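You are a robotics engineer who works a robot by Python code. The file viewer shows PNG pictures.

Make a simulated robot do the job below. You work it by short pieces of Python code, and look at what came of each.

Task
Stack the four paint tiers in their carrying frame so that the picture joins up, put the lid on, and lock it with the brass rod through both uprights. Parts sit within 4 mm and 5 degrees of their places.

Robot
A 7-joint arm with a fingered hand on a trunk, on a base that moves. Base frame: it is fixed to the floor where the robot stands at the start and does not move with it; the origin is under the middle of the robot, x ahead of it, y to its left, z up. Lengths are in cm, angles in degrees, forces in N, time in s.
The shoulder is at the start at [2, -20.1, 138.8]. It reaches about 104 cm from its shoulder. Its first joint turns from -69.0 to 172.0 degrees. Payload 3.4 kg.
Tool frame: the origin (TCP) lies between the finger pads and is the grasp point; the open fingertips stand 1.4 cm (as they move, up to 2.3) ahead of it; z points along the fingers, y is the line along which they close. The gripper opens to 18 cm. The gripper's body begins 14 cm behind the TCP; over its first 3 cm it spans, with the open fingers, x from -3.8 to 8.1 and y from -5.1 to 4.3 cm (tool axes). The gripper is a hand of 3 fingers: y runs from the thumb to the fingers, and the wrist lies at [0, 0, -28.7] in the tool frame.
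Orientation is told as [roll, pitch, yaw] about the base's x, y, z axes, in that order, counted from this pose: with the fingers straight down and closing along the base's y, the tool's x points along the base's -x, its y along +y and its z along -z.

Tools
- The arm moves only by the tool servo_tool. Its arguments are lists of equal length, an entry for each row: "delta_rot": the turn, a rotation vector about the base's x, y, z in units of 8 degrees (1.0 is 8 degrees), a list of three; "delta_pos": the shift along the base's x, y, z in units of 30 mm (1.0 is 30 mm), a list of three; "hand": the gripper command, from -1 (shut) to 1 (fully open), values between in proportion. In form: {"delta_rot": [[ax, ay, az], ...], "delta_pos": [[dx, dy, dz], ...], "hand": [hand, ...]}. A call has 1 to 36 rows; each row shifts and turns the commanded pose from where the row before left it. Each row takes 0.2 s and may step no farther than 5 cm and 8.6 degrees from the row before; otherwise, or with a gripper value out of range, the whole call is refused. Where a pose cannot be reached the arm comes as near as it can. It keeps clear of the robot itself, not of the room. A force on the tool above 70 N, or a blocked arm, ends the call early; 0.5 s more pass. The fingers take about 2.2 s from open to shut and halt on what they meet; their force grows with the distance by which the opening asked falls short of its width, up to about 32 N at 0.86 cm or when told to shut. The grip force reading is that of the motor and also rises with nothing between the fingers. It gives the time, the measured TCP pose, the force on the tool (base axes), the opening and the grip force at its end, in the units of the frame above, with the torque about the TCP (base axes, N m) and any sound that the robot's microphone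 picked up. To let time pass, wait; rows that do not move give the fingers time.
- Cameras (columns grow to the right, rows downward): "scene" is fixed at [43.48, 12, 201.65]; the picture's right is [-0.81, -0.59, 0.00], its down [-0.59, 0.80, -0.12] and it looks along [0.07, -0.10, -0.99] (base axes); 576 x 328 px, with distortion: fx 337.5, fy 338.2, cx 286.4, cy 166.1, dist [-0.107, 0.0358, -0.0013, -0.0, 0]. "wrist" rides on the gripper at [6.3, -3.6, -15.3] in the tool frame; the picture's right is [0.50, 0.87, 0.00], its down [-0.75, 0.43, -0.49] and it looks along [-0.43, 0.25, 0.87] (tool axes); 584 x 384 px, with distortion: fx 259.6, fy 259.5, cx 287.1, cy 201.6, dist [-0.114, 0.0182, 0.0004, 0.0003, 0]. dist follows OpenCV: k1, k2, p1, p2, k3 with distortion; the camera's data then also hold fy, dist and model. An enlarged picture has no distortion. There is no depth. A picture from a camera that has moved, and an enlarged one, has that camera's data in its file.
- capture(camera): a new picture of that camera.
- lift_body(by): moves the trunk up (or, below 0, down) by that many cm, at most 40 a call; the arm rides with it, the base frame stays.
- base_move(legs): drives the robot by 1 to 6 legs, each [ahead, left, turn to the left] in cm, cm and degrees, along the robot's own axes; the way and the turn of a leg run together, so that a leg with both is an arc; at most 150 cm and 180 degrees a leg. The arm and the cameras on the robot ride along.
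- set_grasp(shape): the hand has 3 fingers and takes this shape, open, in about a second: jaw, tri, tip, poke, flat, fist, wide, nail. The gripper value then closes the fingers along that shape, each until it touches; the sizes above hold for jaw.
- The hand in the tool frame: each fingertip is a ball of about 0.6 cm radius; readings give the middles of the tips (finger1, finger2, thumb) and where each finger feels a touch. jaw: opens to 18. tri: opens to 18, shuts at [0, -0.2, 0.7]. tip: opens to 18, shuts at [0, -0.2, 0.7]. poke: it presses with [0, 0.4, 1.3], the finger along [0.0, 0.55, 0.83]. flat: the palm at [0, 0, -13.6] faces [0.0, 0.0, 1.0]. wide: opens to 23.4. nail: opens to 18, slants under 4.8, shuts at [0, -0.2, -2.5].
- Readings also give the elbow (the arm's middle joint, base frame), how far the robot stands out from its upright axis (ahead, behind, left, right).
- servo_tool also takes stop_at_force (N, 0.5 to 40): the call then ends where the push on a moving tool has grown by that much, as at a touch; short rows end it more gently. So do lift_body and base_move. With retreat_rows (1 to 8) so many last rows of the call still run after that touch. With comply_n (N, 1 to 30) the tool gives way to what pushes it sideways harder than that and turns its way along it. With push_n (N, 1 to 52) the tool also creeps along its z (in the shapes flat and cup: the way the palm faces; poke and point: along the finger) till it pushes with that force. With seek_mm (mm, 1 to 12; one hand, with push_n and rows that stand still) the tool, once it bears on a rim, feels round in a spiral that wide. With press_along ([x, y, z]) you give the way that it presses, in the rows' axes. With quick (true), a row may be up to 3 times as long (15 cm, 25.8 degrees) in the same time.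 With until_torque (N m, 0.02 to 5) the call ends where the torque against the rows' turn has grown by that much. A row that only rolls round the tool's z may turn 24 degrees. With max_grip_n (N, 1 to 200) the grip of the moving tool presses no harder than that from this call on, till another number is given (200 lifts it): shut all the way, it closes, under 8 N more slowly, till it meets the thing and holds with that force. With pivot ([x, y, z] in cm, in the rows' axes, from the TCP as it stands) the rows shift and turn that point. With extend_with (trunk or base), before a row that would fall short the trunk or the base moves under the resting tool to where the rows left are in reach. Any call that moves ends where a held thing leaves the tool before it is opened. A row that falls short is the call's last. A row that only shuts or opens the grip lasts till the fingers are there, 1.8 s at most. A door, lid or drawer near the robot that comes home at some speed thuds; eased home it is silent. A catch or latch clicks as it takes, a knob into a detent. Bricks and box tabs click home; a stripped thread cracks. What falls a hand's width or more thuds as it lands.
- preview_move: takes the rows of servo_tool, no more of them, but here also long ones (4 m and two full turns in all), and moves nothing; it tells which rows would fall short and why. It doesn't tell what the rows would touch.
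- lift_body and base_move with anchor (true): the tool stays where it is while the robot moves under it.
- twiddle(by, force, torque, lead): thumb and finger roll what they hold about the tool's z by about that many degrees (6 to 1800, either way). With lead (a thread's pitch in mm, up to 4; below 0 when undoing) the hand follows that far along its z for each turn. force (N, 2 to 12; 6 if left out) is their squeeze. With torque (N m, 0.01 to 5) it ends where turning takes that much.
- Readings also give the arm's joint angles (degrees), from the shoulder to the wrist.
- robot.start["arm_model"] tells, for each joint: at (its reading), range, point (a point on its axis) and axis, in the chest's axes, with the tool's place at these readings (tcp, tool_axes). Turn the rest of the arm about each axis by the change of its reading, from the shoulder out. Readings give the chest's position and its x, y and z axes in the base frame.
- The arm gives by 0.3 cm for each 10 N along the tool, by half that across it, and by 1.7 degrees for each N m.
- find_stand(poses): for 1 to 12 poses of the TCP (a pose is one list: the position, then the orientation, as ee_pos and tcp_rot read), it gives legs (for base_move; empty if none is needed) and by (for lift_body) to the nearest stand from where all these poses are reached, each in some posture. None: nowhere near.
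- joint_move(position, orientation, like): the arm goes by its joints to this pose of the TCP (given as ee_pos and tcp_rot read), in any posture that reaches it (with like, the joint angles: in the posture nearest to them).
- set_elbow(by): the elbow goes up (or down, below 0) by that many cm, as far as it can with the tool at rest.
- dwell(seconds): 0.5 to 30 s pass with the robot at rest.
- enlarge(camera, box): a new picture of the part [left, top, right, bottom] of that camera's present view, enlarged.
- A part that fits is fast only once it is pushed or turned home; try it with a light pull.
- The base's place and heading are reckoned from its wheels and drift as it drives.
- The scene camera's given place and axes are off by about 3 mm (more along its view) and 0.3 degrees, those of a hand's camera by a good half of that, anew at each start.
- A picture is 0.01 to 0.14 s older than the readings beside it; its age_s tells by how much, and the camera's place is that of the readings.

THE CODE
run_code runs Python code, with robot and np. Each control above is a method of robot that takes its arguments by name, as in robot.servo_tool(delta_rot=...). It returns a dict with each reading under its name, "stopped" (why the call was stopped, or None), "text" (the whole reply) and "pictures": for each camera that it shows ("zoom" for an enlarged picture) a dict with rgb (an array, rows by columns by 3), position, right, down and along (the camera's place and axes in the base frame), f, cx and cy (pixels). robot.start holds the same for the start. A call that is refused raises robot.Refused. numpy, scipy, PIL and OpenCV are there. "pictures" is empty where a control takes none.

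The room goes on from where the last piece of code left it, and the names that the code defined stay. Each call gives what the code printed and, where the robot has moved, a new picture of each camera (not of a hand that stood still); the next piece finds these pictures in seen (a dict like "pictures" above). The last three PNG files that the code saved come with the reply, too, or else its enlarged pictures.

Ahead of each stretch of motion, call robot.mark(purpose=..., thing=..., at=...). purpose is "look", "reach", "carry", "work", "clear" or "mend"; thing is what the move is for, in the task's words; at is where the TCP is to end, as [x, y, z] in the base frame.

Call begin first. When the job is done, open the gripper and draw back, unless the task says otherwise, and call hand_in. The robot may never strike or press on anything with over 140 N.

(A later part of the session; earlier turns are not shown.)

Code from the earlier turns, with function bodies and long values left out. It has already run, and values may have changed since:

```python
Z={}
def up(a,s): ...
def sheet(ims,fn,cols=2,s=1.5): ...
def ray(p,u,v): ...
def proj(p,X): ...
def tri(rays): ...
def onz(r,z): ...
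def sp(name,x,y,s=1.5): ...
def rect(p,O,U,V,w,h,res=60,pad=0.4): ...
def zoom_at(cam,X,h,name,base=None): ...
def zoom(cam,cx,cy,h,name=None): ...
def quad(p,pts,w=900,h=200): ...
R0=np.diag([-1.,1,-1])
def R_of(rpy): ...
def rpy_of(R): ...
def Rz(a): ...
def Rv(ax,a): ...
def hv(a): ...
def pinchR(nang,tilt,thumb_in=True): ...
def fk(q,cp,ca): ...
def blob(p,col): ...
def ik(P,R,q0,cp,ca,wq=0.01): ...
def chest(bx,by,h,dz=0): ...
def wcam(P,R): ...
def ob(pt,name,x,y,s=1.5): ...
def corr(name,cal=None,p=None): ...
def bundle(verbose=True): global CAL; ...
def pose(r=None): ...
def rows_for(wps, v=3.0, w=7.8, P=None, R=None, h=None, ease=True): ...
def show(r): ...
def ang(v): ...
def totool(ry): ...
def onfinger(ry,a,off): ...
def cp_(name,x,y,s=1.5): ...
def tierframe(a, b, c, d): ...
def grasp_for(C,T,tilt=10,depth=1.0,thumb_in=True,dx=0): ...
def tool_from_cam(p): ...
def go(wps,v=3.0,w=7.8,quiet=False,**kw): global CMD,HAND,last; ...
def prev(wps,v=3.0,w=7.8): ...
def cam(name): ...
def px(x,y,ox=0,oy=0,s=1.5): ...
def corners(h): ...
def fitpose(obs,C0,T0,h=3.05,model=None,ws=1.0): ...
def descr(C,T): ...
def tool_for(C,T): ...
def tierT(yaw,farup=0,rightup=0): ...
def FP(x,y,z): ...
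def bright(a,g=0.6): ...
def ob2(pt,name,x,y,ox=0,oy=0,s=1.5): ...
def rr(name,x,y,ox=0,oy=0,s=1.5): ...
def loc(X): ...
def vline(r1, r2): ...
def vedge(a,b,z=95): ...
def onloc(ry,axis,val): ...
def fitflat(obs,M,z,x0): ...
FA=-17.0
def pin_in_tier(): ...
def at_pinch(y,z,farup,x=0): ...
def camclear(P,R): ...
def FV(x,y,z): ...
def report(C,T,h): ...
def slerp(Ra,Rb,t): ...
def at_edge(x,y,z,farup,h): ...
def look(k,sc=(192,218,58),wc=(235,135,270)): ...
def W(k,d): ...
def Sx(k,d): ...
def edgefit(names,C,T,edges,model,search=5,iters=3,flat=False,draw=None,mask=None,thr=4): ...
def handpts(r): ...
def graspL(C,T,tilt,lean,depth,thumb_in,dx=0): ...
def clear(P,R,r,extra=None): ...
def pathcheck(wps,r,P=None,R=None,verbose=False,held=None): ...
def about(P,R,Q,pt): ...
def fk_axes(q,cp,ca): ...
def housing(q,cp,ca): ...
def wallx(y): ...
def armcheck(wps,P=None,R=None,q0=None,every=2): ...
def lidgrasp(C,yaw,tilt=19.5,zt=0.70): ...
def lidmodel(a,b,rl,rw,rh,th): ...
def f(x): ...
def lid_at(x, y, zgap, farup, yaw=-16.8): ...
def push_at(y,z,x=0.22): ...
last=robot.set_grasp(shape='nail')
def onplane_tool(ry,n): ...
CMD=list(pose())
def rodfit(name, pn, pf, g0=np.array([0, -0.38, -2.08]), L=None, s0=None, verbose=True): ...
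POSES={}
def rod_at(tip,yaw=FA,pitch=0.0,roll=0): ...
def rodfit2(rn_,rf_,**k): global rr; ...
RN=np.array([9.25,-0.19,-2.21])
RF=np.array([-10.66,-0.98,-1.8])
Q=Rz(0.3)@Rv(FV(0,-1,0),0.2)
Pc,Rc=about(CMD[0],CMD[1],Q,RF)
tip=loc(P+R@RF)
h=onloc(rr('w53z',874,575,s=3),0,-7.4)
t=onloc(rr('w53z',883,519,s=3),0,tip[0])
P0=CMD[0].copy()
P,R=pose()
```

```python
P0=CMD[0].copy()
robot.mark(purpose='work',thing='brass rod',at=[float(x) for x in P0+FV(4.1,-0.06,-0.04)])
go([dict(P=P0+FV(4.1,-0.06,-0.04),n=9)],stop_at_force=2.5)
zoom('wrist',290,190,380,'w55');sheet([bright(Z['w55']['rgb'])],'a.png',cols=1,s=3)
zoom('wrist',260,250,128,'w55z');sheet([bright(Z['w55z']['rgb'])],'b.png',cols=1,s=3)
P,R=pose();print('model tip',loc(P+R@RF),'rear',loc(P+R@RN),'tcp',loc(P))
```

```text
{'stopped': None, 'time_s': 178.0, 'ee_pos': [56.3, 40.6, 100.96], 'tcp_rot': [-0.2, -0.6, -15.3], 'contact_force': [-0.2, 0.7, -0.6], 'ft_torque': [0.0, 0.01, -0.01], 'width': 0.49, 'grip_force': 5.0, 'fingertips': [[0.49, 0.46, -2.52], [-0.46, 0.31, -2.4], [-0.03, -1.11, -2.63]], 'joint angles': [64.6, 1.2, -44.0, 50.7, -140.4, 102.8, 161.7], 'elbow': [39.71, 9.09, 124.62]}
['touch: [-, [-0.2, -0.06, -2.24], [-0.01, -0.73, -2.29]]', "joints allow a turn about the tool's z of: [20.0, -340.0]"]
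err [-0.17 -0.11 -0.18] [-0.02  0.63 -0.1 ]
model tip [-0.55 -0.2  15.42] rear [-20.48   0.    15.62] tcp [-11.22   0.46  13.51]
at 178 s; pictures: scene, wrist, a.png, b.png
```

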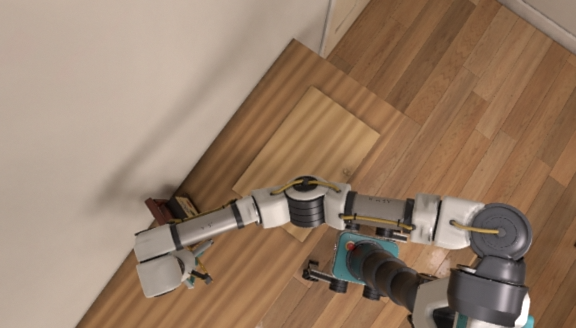

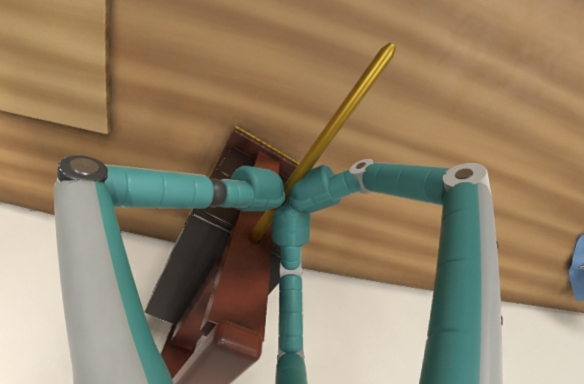

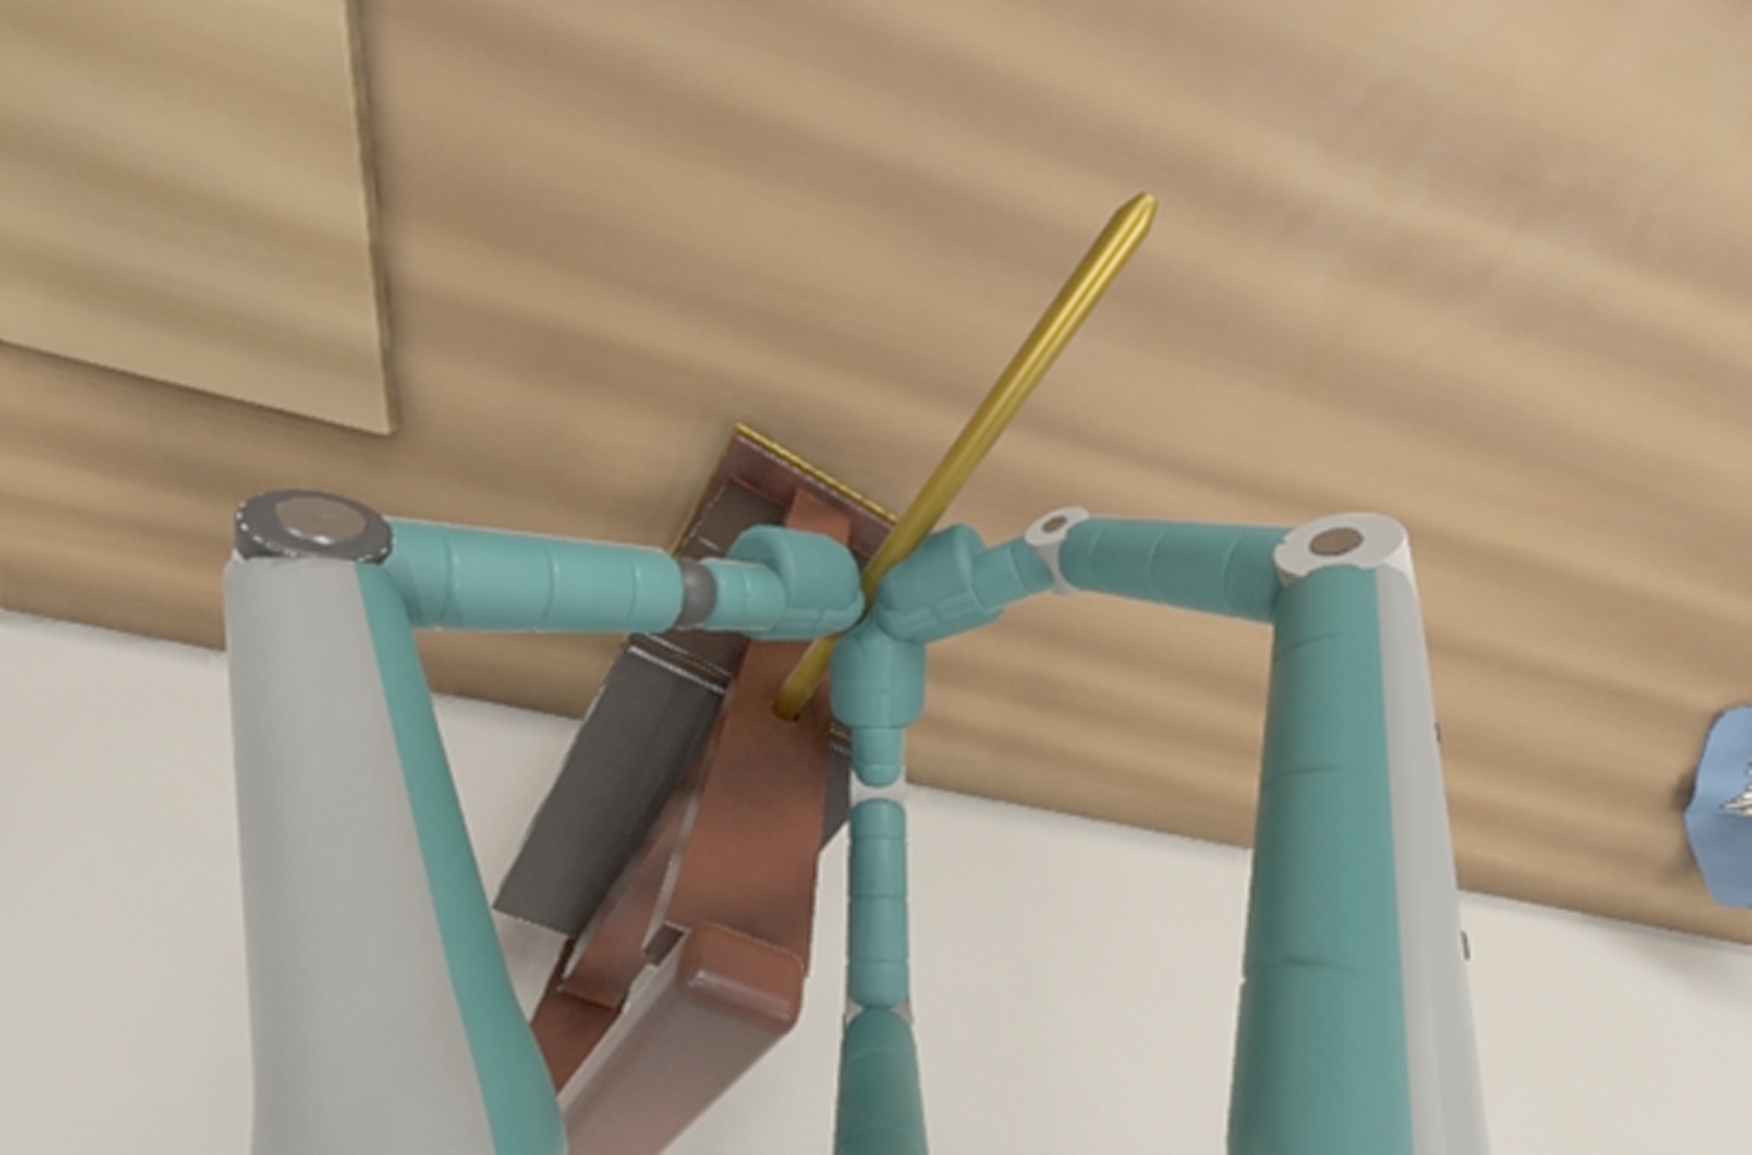

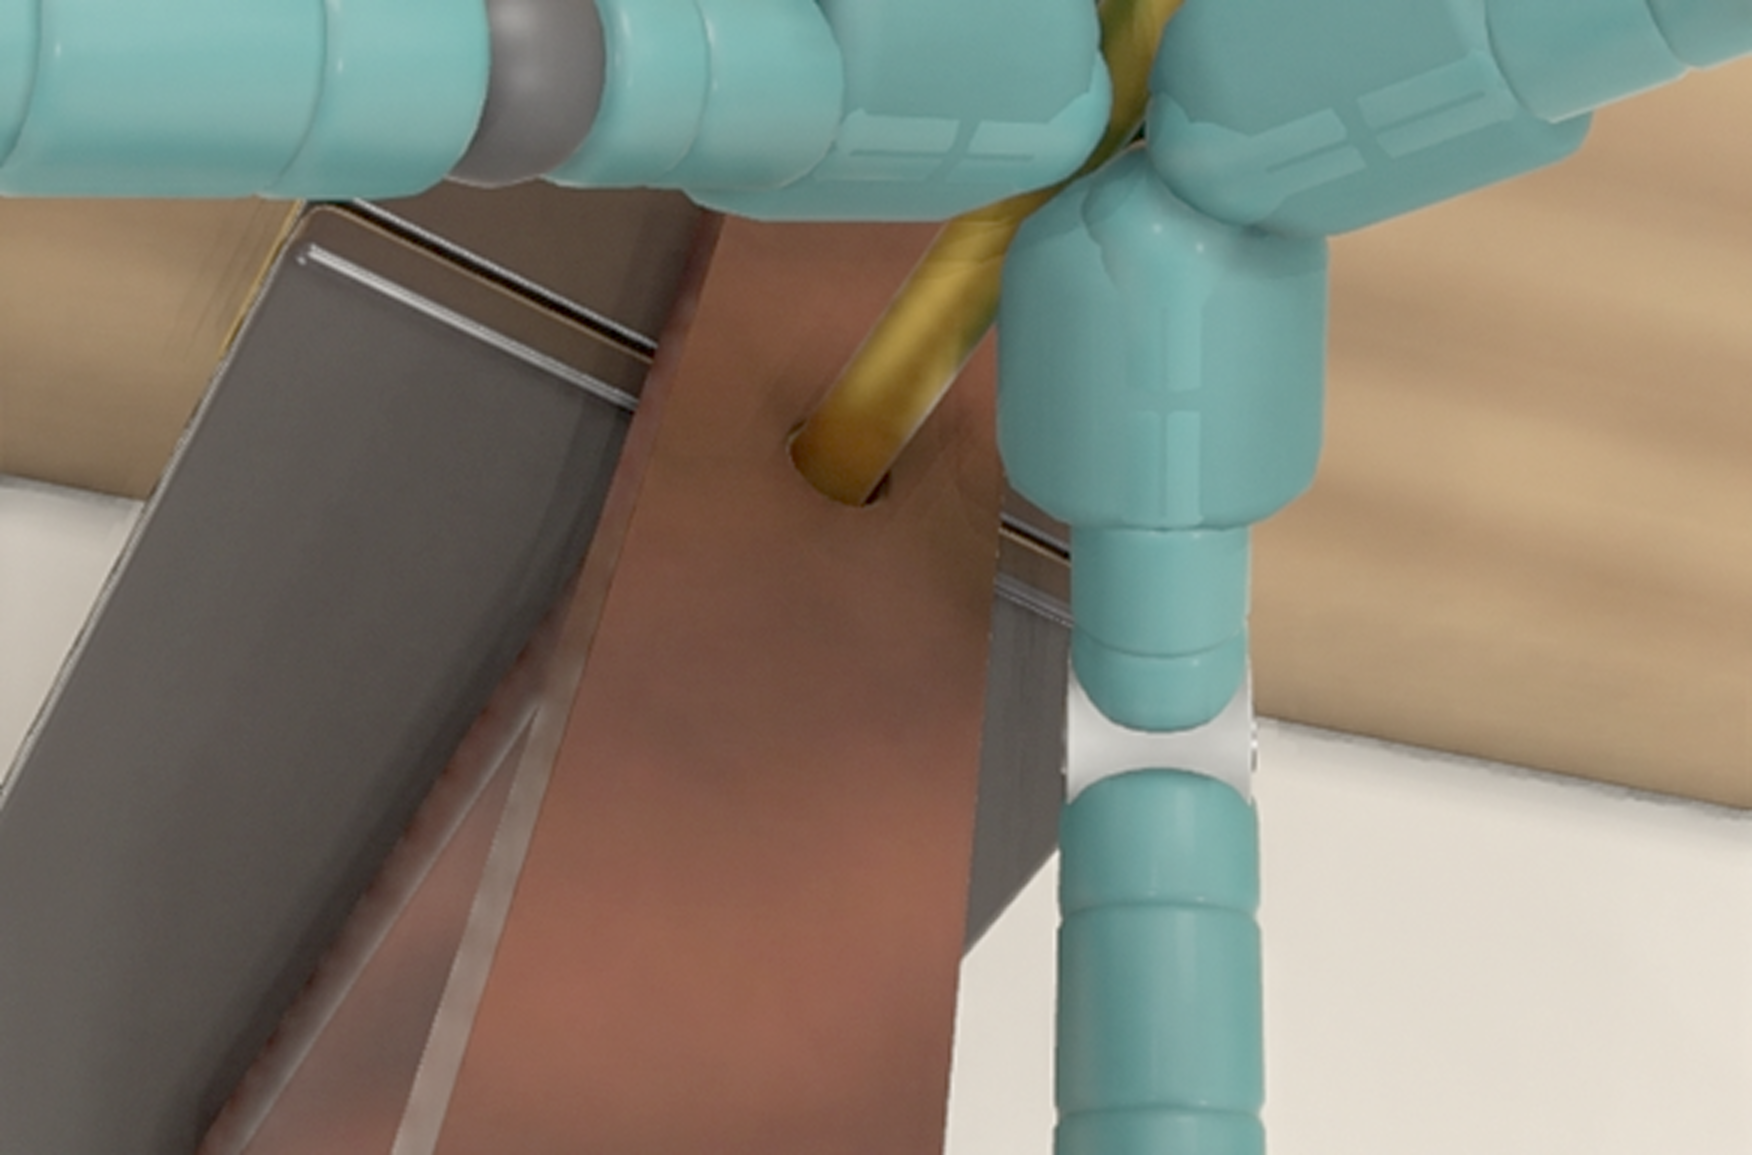

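```python
P0=CMD[0].copy();Rq=Rz(FA+30)@R0
Pq=FP(-22.6,0.1,12.9)
wps=[dict(P=P0+FV(-0.8,0,1.4),n=2),dict(P=P0+FV(-4,-0.2,1.8),R=slerp(CMD[1],Rq,.4),h=-0.85,n=2),dict(P=FP(-20.5,0.1,15.4),R=Rq,h=-1,n=3),dict(P=FP(-22.4,0.1,14.6),n=2),dict(P=Pq,n=3)]
prev(wps+[dict(P=FP(-10.5,0.1,12.9))])
go([dict(h=-0.72,n=1),dict(n=1)],max_grip_n=15)
zoom('wrist',290,190,380,'w56');POSES['w56']=pose()
robot.mark(purpose='reach',thing='brass rod',at=[float(x) for x in Pq])
go(wps)
zoom('wrist',290,190,380,'w57');sheet([bright(Z['w57']['rgb'])],'a.png',cols=1,s=3)
zoom('scene',205,262,80,'s57');sheet([bright(Z['s57']['rgb'])],'b.png',cols=1,s=3)
sheet([bright(Z['w56']['rgb'])],'c.png',cols=1,s=3)
```

```text
17 rows
every row is in reach
fingertips at the last pose, as now bent (base frame): [[56.3, 40.2, 102.6], [57.3, 40.4, 102.5], [57.1, 38.9, 102.7]]
{'stopped': None, 'time_s': 179.2, 'ee_pos': [56.46, 40.66, 101.11], 'tcp_rot': [-0.1, -0.7, -15.3], 'contact_force': [0.5, -0.1, 0.3], 'ft_torque': [0.02, 0.01, -0.04], 'width': 2.54, 'grip_force': 0.1, 'fingertips': [[1.59, 0.98, -2.46], [-1.64, 1.07, -2.57], [0.01, -1.96, -2.52]], 'joint angles': [64.7, 1.2, -44.0, 50.6, -140.4, 102.8, 161.6], 'elbow': [39.71, 9.09, 124.62]}
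['mean force: [0.12, -0.06, -0.79]', "joints allow a turn about the tool's z of: [20.0, -340.0]"]
err [-0.01 -0.05 -0.03] [ 0.05  0.51 -0.1 ]
{'stopped': None, 'time_s': 182.1, 'ee_pos': [45.14, 43.53, 100.24], 'tcp_rot': [-0.3, 0.4, 13.1], 'contact_force': [-0.1, -0.1, -0.3], 'ft_torque': [-0.01, -0.02, 0.01], 'width': 0.02, 'grip_force': 15.5, 'fingertips': [[0.53, 0.33, -2.45], [-0.4, 0.3, -2.48], [0.05, -0.41, -2.65]], 'joint angles': [61.6, 0.7, -54.2, 64.8, -132.1, 105.4, 149.9], 'elbow': [38.49, 9.16, 122.17]}
["joints allow a turn about the tool's z of: [30.0, -330.0]"]
err [-0.17 -0.05 -0.11] [-0.38  0.32  0.1 ]
at 182 s; pictures: scene, wrist, a.png, b.png, c.png
```

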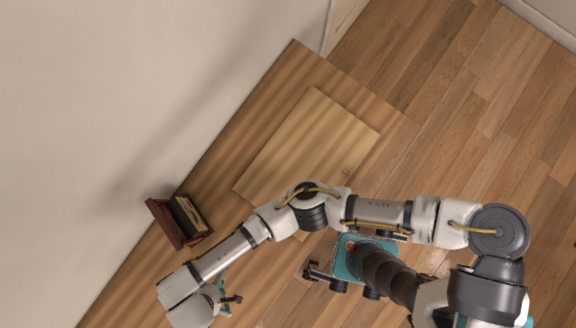

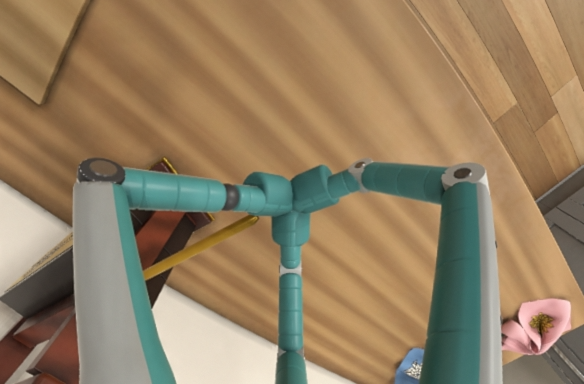

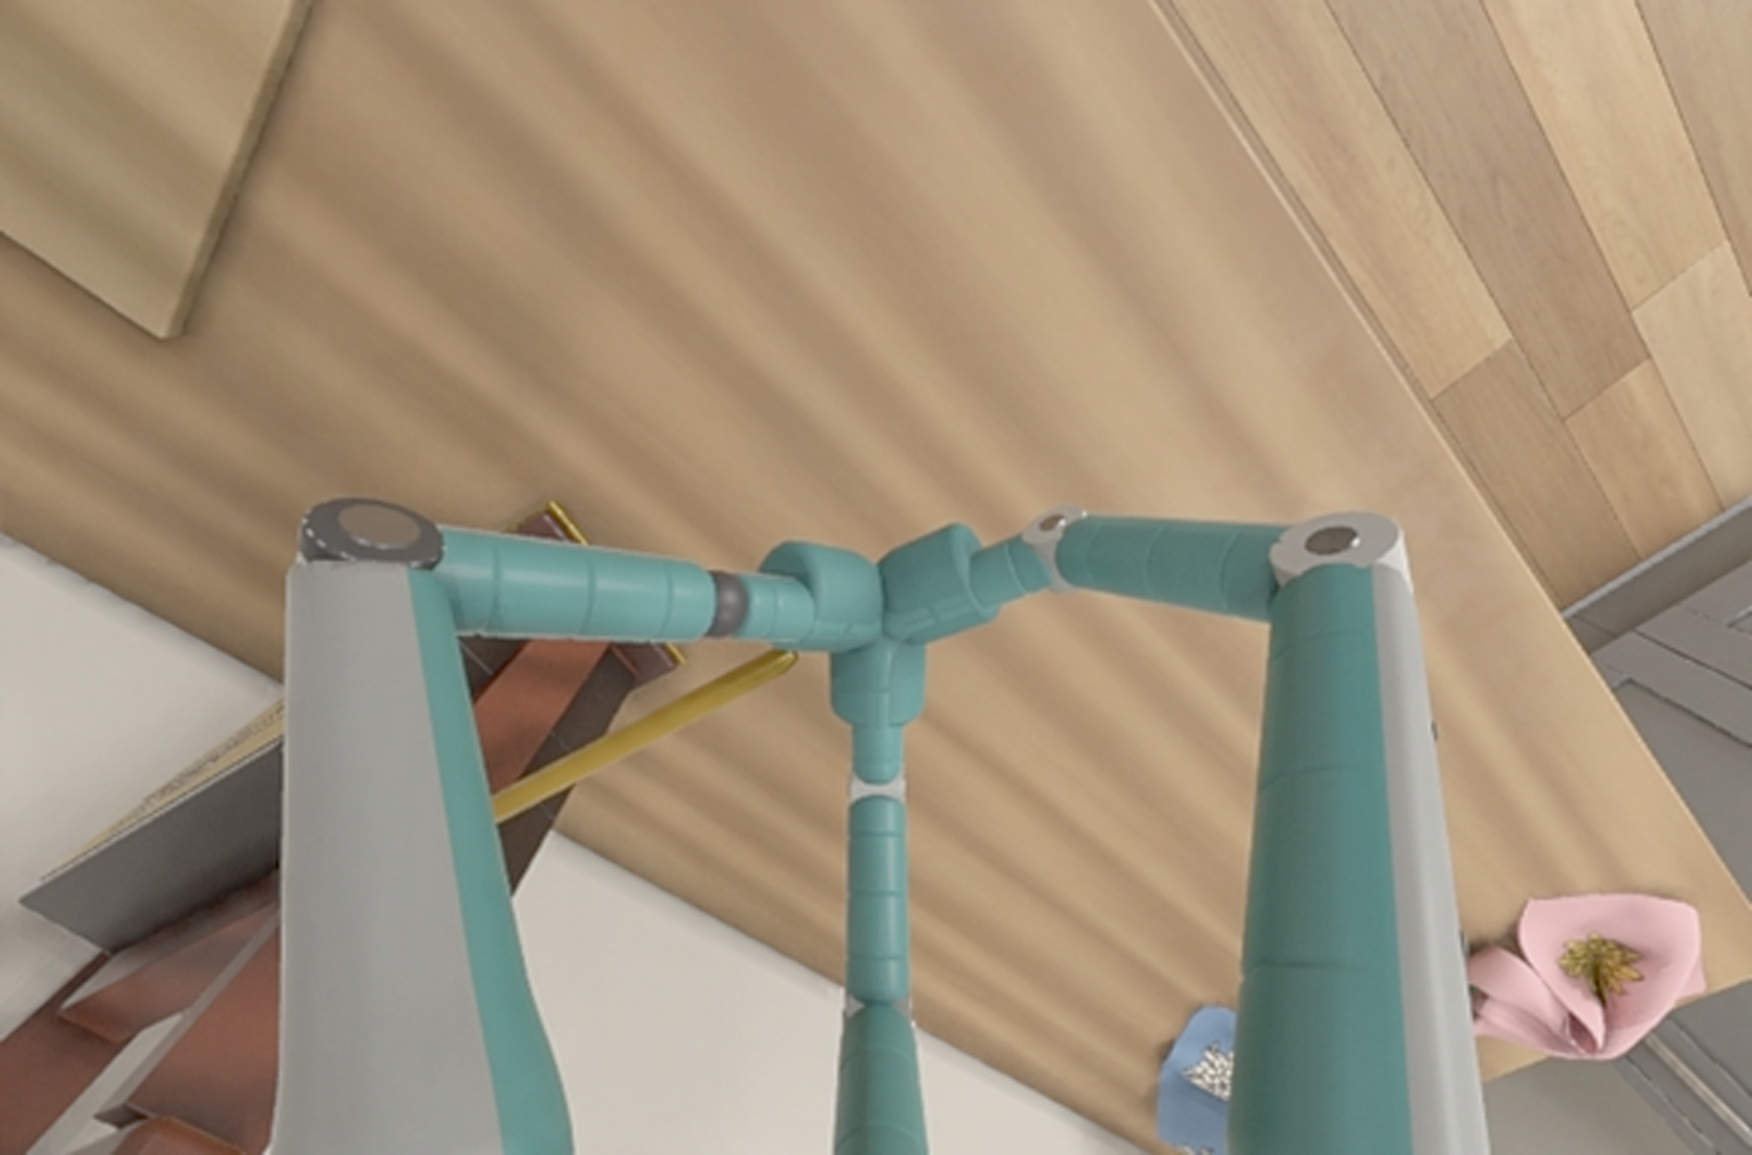

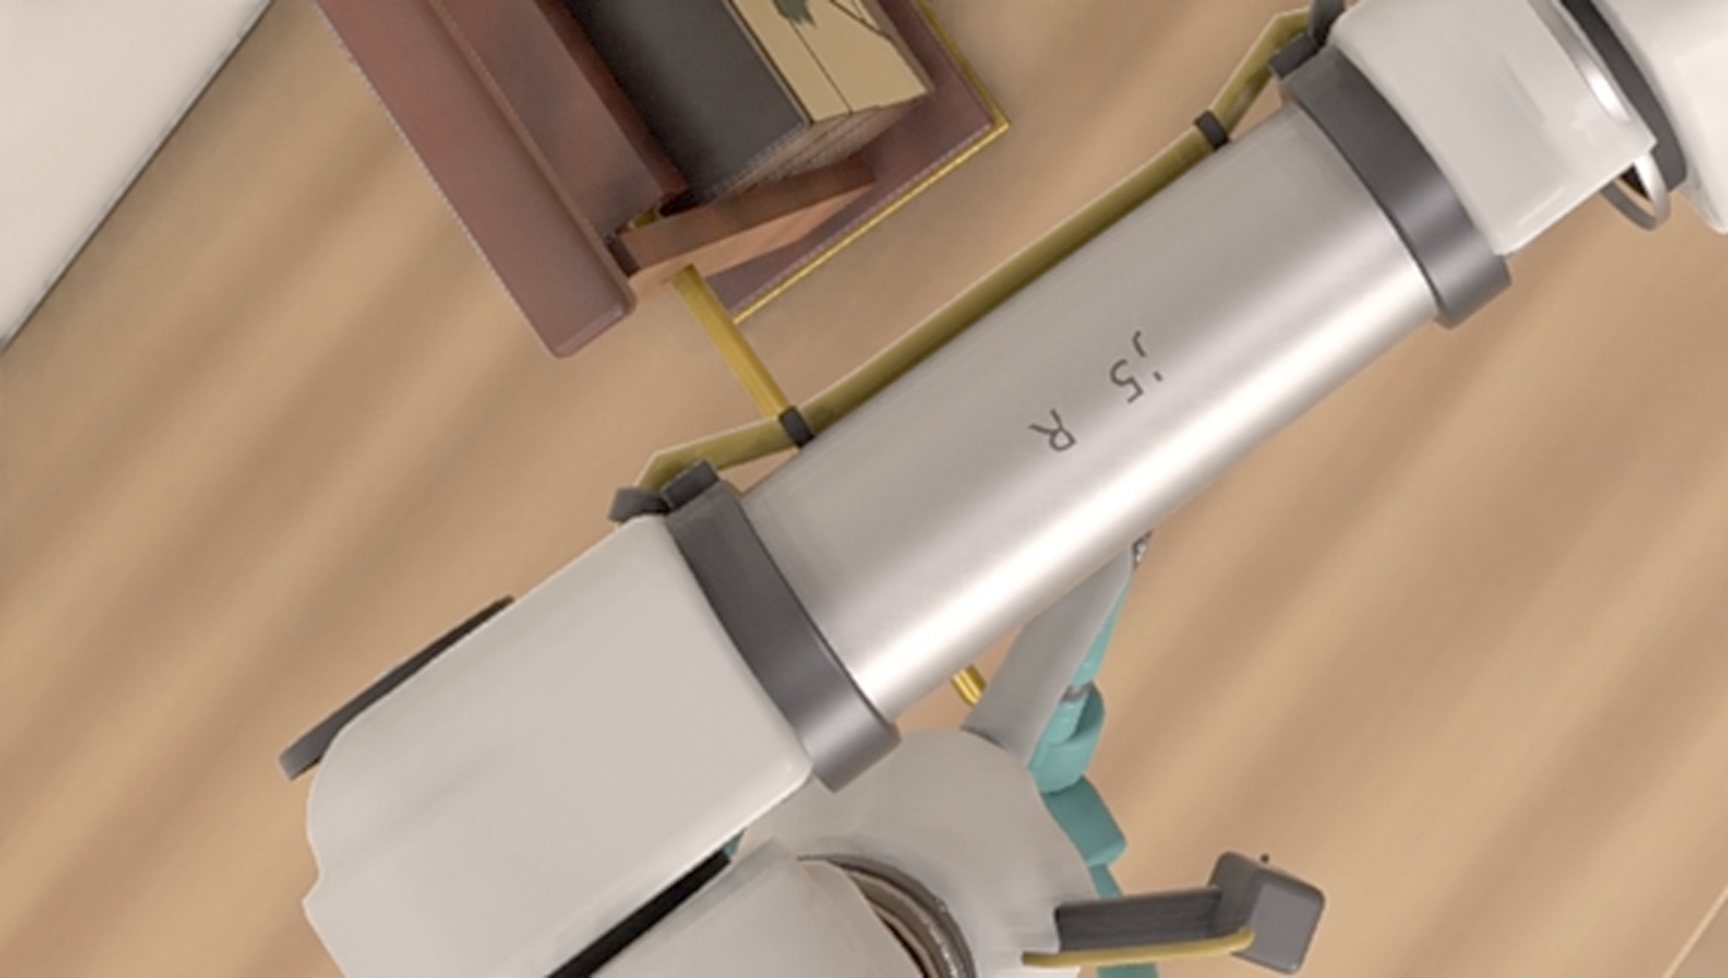

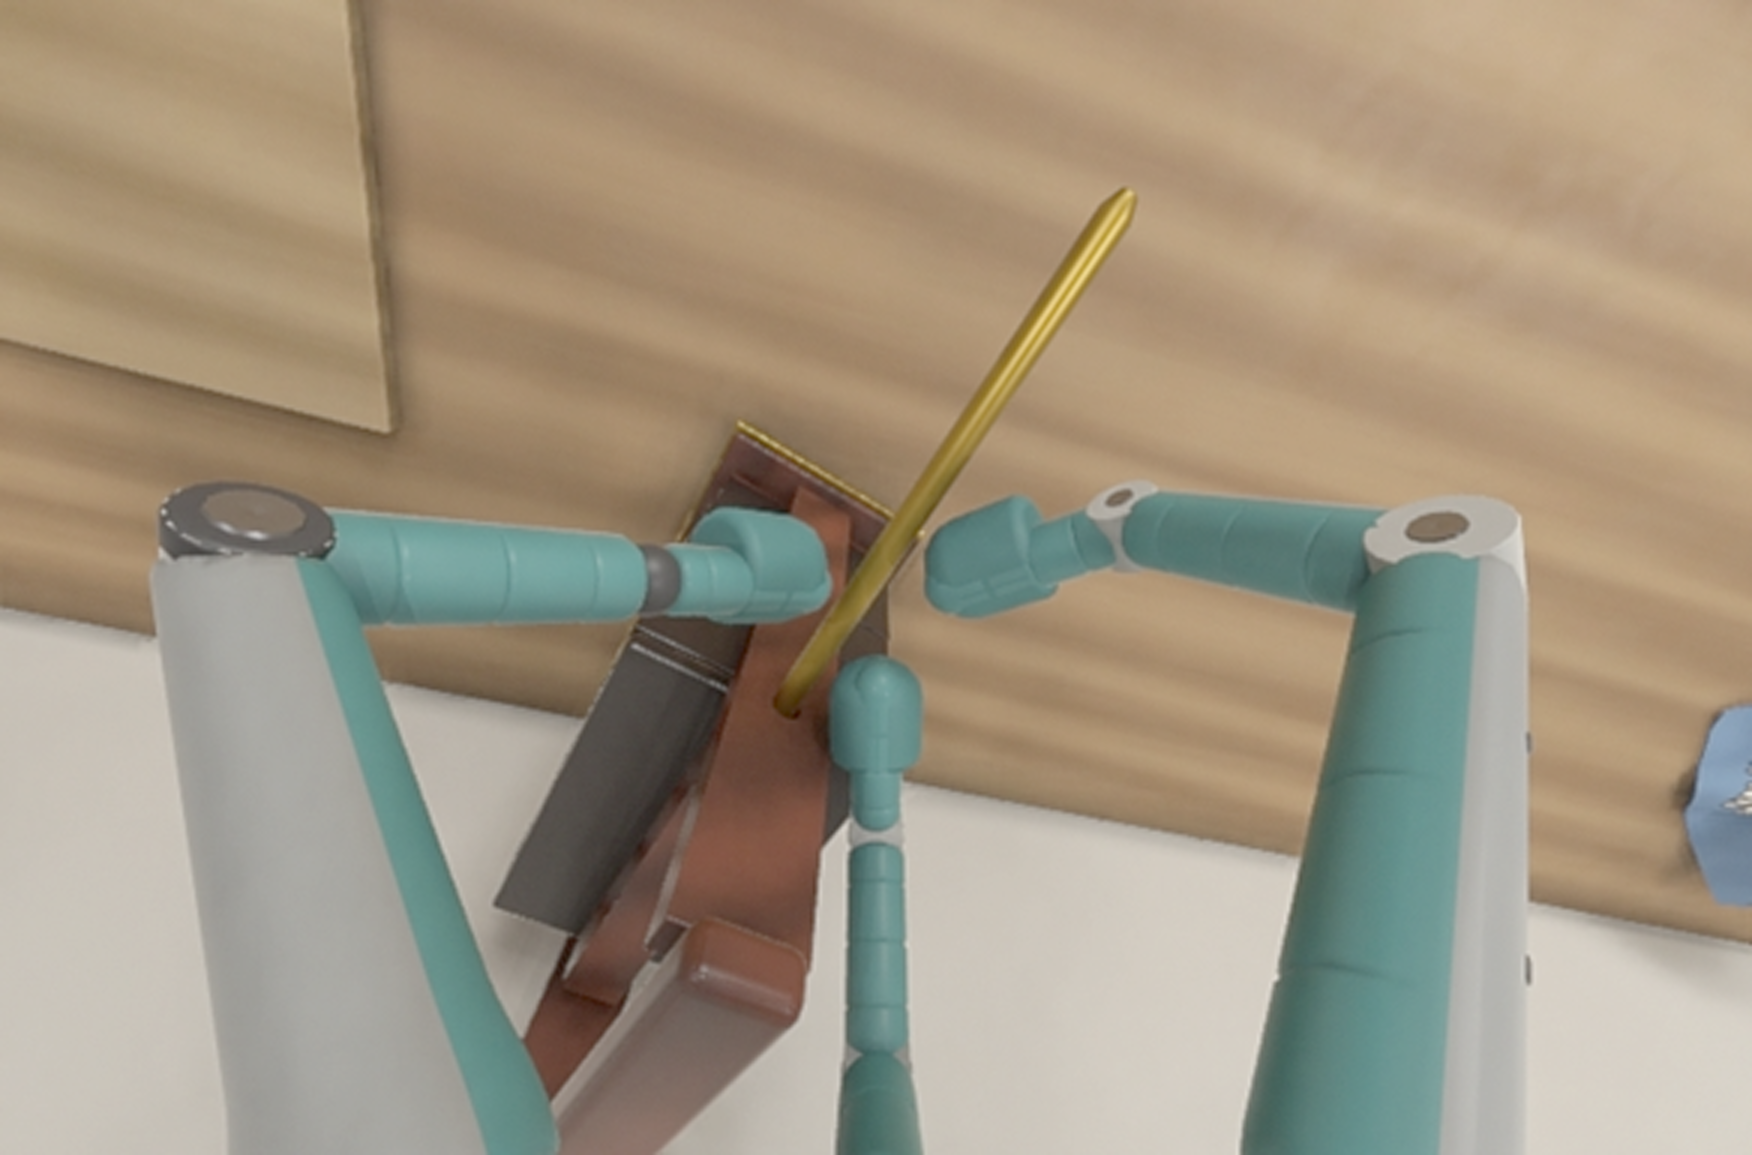

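```python
zoom('wrist',262,215,64,'w57z');sheet([bright(Z['w57z']['rgb'])],'a.png',cols=1,s=3)
r56=rr('w56',1130,190,s=3);r57=rr('w57',794,657,s=3)
X,e=tri([r56,r57]);print(loc(X),e)
for z in(14.6,14.8,15.0,15.2,15.4): print(z,onloc(r56,2,z),onloc(r57,2,z),onloc(rr('s57',968,685,s=3),2,z))
print('hole',onloc(rr('s57',683,273,s=3),2,15.45))
P,R=pose();print([loc(P+R@np.array(t)) for t in last['fingertips']],loc(P))
```

```text
[-20.58   0.    15.07] 0.0632748966940441
14.6 [-20.66   0.06  14.6 ] [-20.39   0.3   14.6 ] [-20.05  -0.03  14.6 ]
14.8 [-20.61   0.01  14.8 ] [-20.47   0.2   14.8 ] [-20.04  -0.09  14.8 ]
15.0 [-20.57  -0.04  15.  ] [-20.56   0.1   15.  ] [-20.03  -0.15  15.  ]
15.2 [-20.52  -0.09  15.2 ] [-20.65   0.01  15.2 ] [-20.03  -0.21  15.2 ]
15.4 [-20.48  -0.14  15.4 ] [-20.73  -0.09  15.4 ] [-20.02  -0.27  15.4 ]
hole [-7.68 -0.13 15.45]
[array([-23.36,   0.04,  15.24]), array([-22.54,   0.48,  15.27]), array([-22.57,  -0.36,  15.44])] [-22.75   0.    12.79]
at 182 s; pictures: a.png
```

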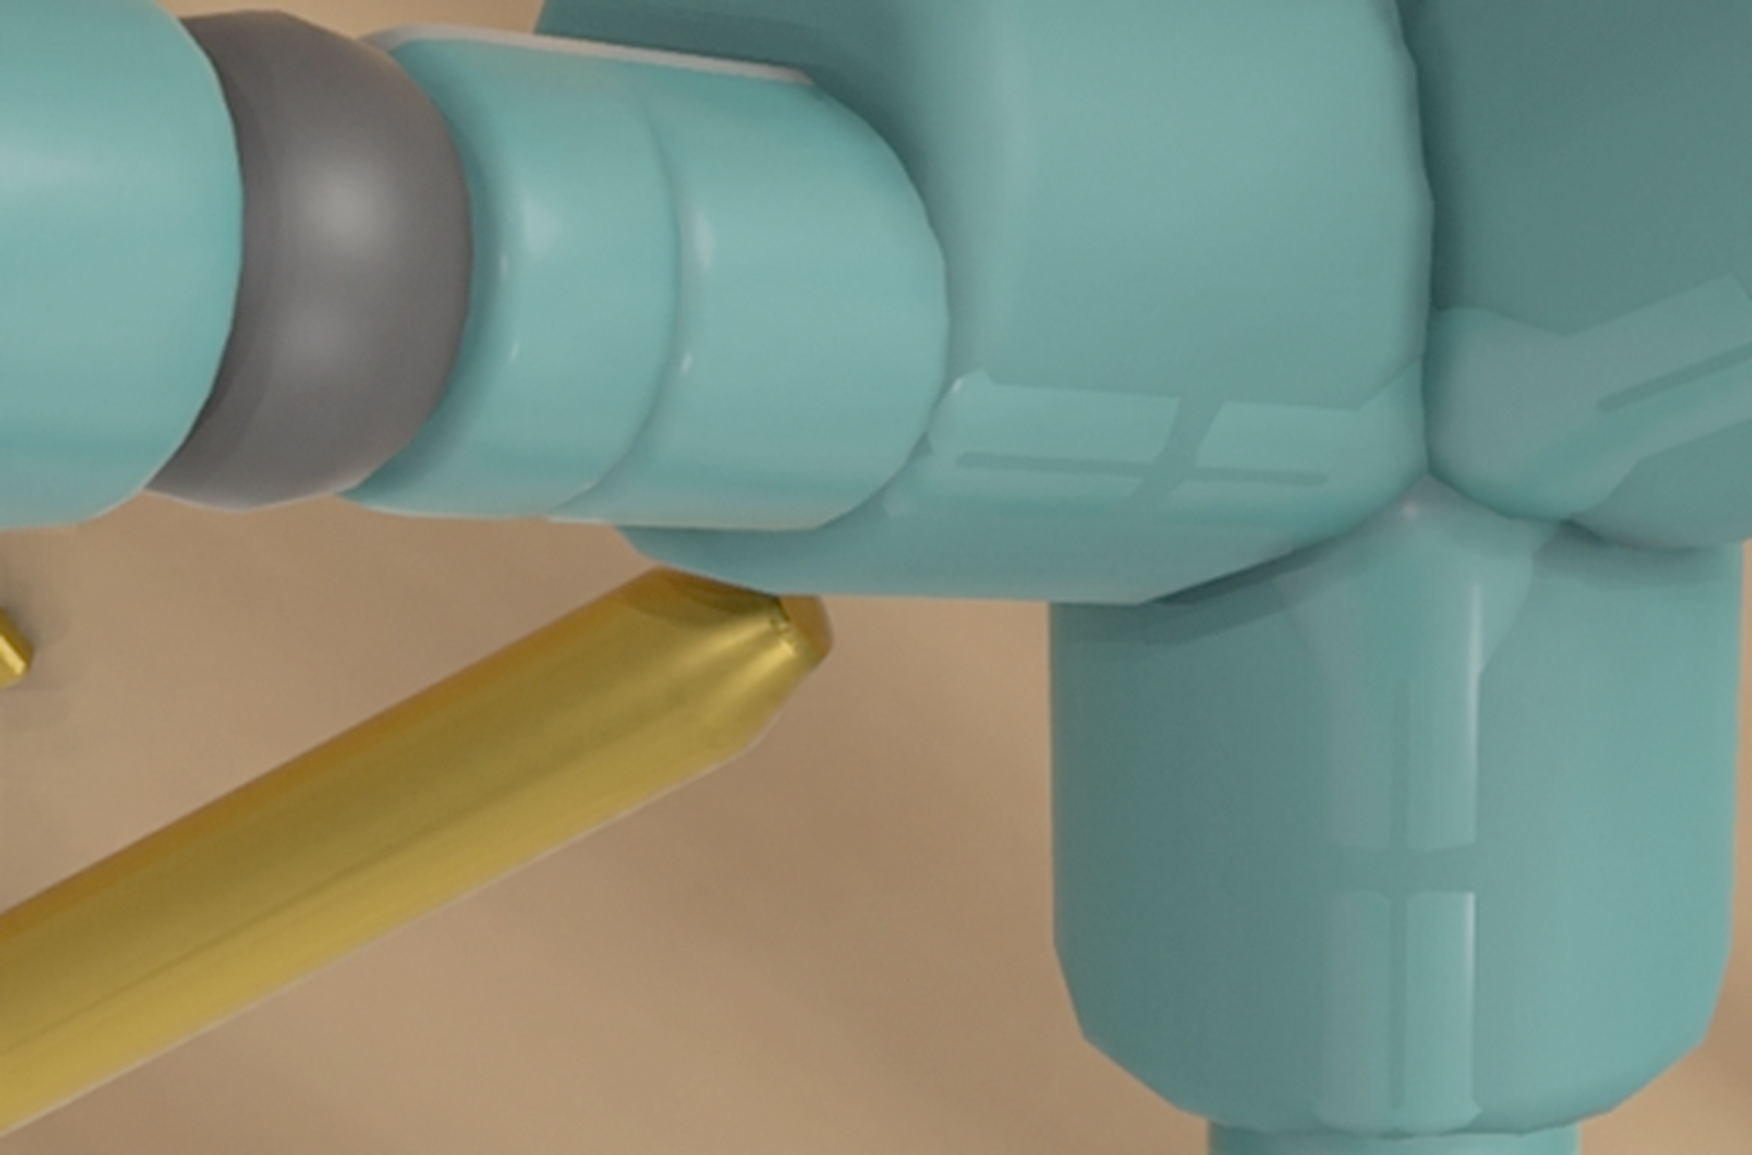

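```python
P0=CMD[0].copy()
robot.mark(purpose='work',thing='brass rod',at=[float(x) for x in P0+FV(12.2,0,0)])
go([dict(P=P0+FV(0.7,-0.03,-0.28),n=2),dict(P=P0+FV(1.9,-0.03,-0.26),n=4),dict(P=P0+FV(5.5,0,-0.02),n=8),dict(P=P0+FV(8.0,0,0.03),n=5),dict(P=P0+FV(10.2,0,0.03),n=8)],stop_at_force=2.5)
zoom('wrist',230,230,220,'w58');sheet([bright(Z['w58']['rgb'])],'a.png',cols=1,s=3)
zoom('scene',178,222,70,'s58');sheet([bright(Z['s58']['rgb'])],'b.png',cols=1,s=3)
P,R=pose();print([loc(P+R@np.array(t)) for t in last['fingertips']],loc(P))
```

```text
{'stopped': None, 'time_s': 188.2, 'ee_pos': [54.98, 40.48, 100.35], 'tcp_rot': [-0.3, 0.4, 13.1], 'contact_force': [-1.2, 1.2, -1.1], 'ft_torque': [-0.01, -0.02, 0.02], 'width': 0.02, 'grip_force': 6.5, 'fingertips': [[0.53, 0.33, -2.45], [-0.41, 0.2, -2.48], [-0.03, -0.36, -2.52]], 'joint angles': [66.4, 3.6, -52.3, 51.7, -131.4, 100.5, 137.1], 'elbow': [41.0, 8.04, 125.14]}
["joints allow a turn about the tool's z of: [40.0, -310.0]"]
err [-0.08 -0.12 -0.03] [-0.38  0.32  0.1 ]
[array([-13.06,   0.  ,  15.35]), array([-12.18,   0.36,  15.38]), array([-12.23,  -0.31,  15.42])] [-12.44  -0.04  12.9 ]
at 188 s; pictures: scene, wrist, a.png, b.png
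```

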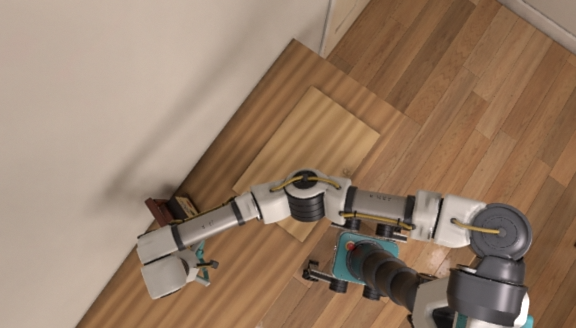

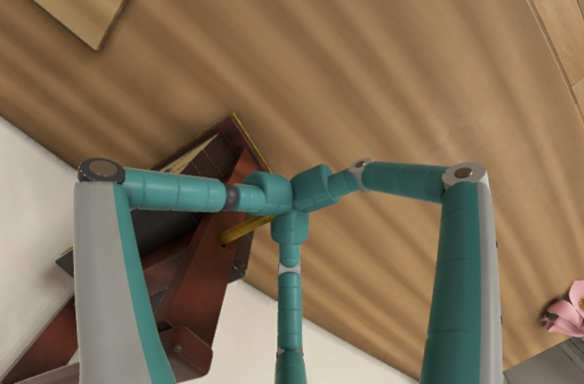

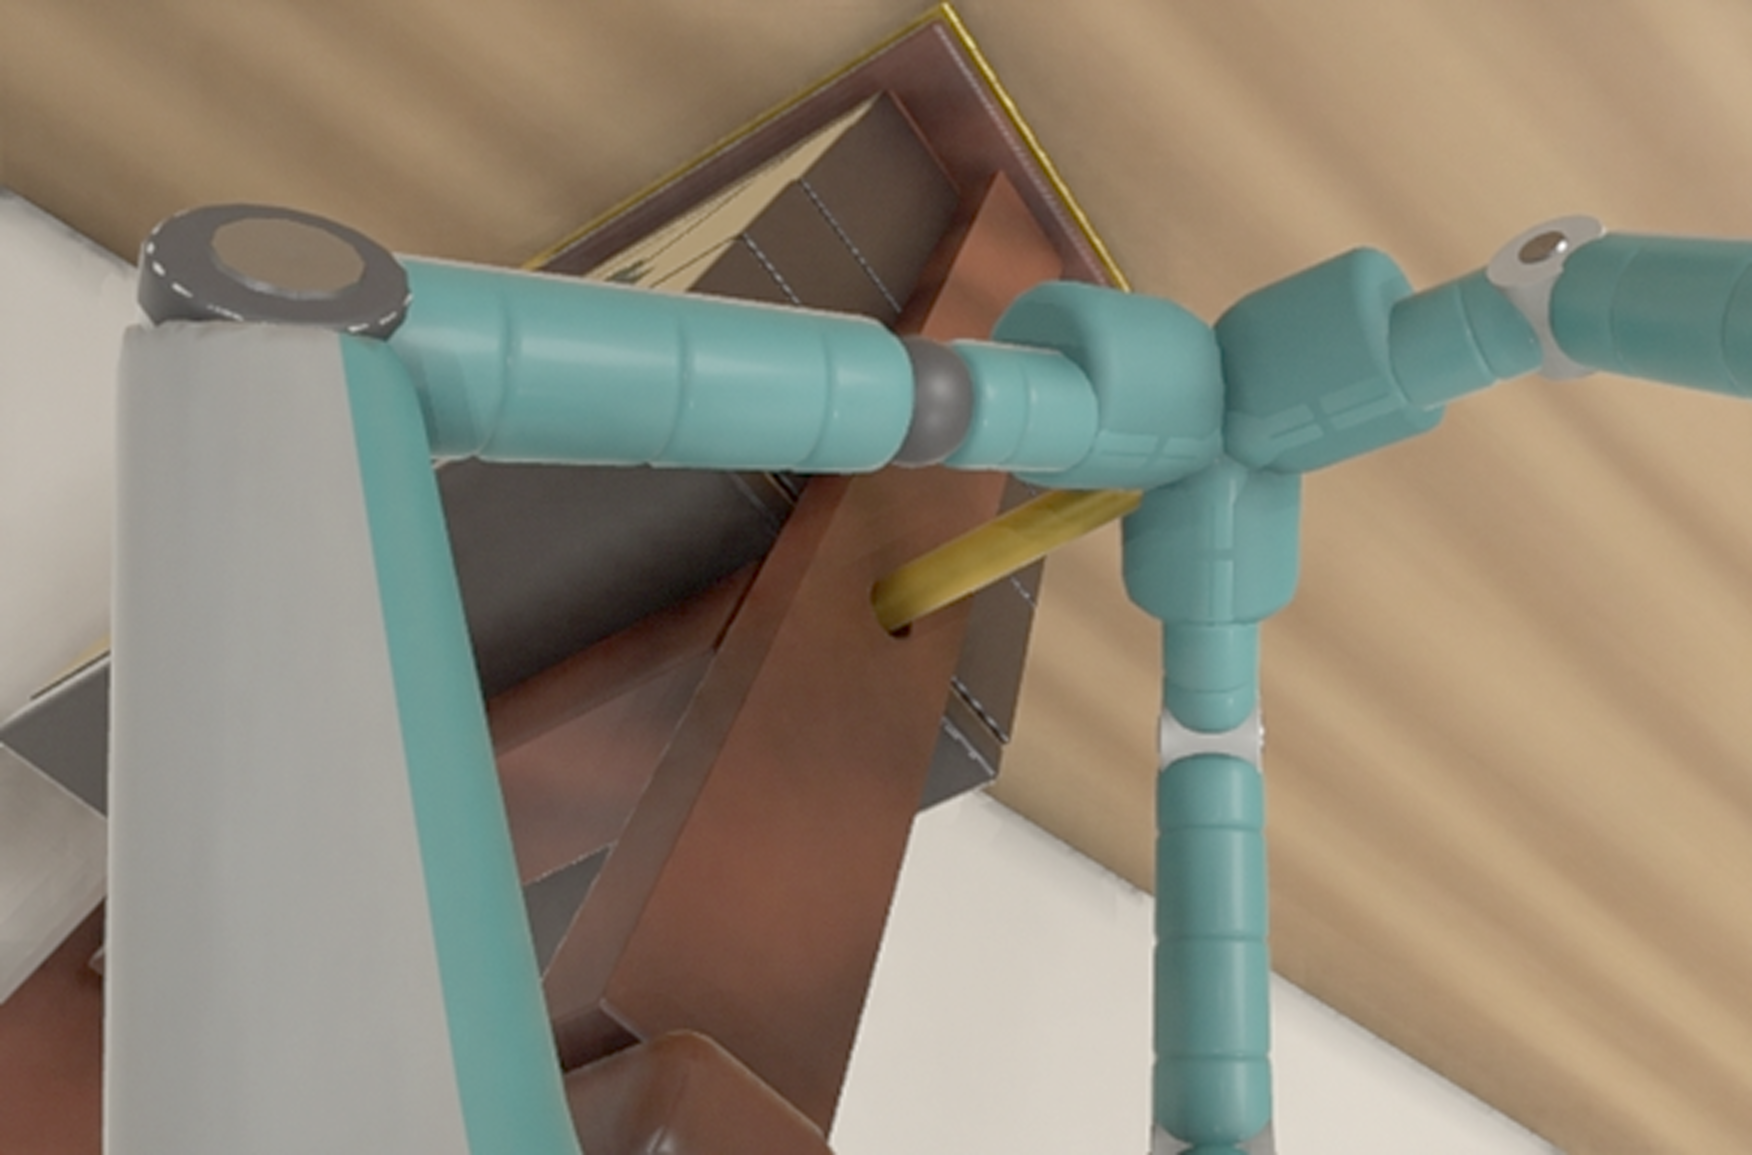

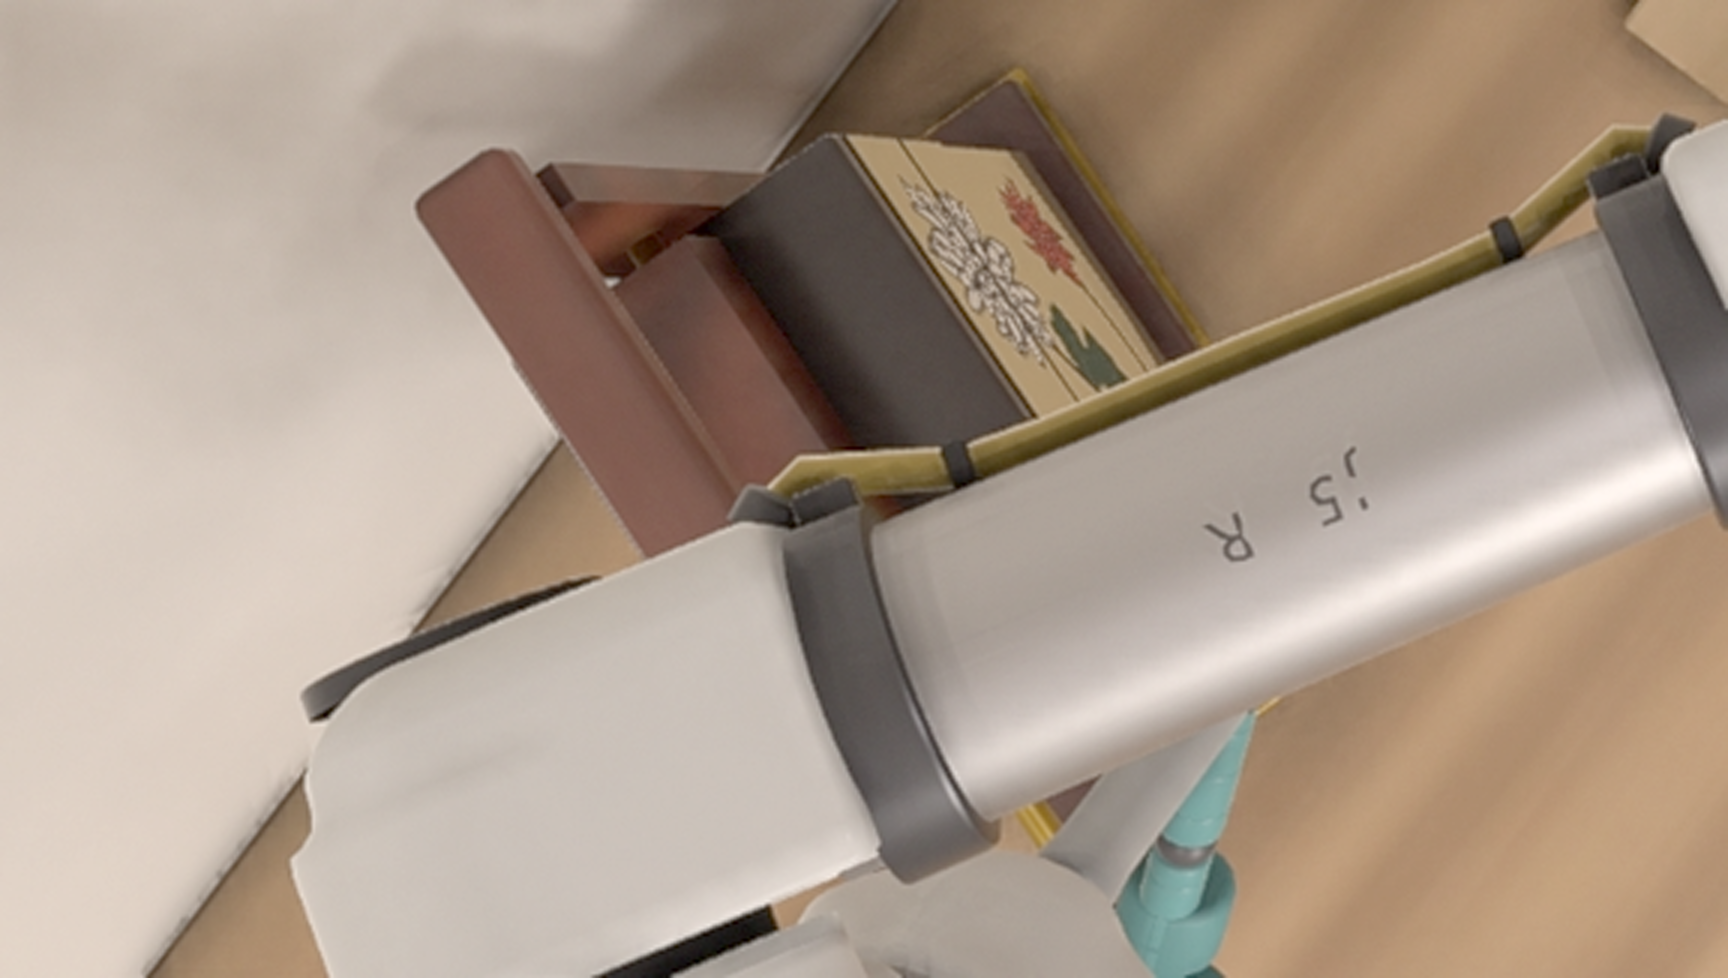

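```python
P0=CMD[0].copy()
go([dict(P=P0+FV(1.45,0.05,0),n=5)],stop_at_force=2.5)
zoom('wrist',250,230,110,'w59');sheet([bright(Z['w59']['rgb'])],'a.png',cols=1,s=3)
zoom('scene',168,205,55,'s59');sheet([bright(Z['s59']['rgb'])],'b.png',cols=1,s=3)
P,R=pose();print([loc(P+R@np.array(t)) for t in last['fingertips']],loc(P))
```

```text
{'stopped': None, 'time_s': 189.8, 'ee_pos': [56.31, 40.08, 100.14], 'tcp_rot': [-0.3, 0.4, 13.1], 'contact_force': [0.3, -0.8, 0.2], 'ft_torque': [-0.03, -0.04, -0.01], 'width': 0.02, 'grip_force': 6.6, 'fingertips': [[0.53, 0.33, -2.45], [-0.32, 0.24, -2.54], [-0.03, -0.36, -2.52]], 'joint angles': [67.2, 3.6, -52.1, 48.9, -131.4, 99.5, 135.0], 'elbow': [40.89, 8.14, 125.59]}
["joints allow a turn about the tool's z of: [40.0, -310.0]"]
err [-0.15 -0.14 -0.24] [-0.38  0.32  0.1 ]
[array([-11.67,   0.01,  15.14]), array([-10.89,   0.36,  15.23]), array([-10.84,  -0.31,  15.21])] [-11.05  -0.03  12.69]
at 190 s; pictures: scene, wrist, a.png, b.png
```

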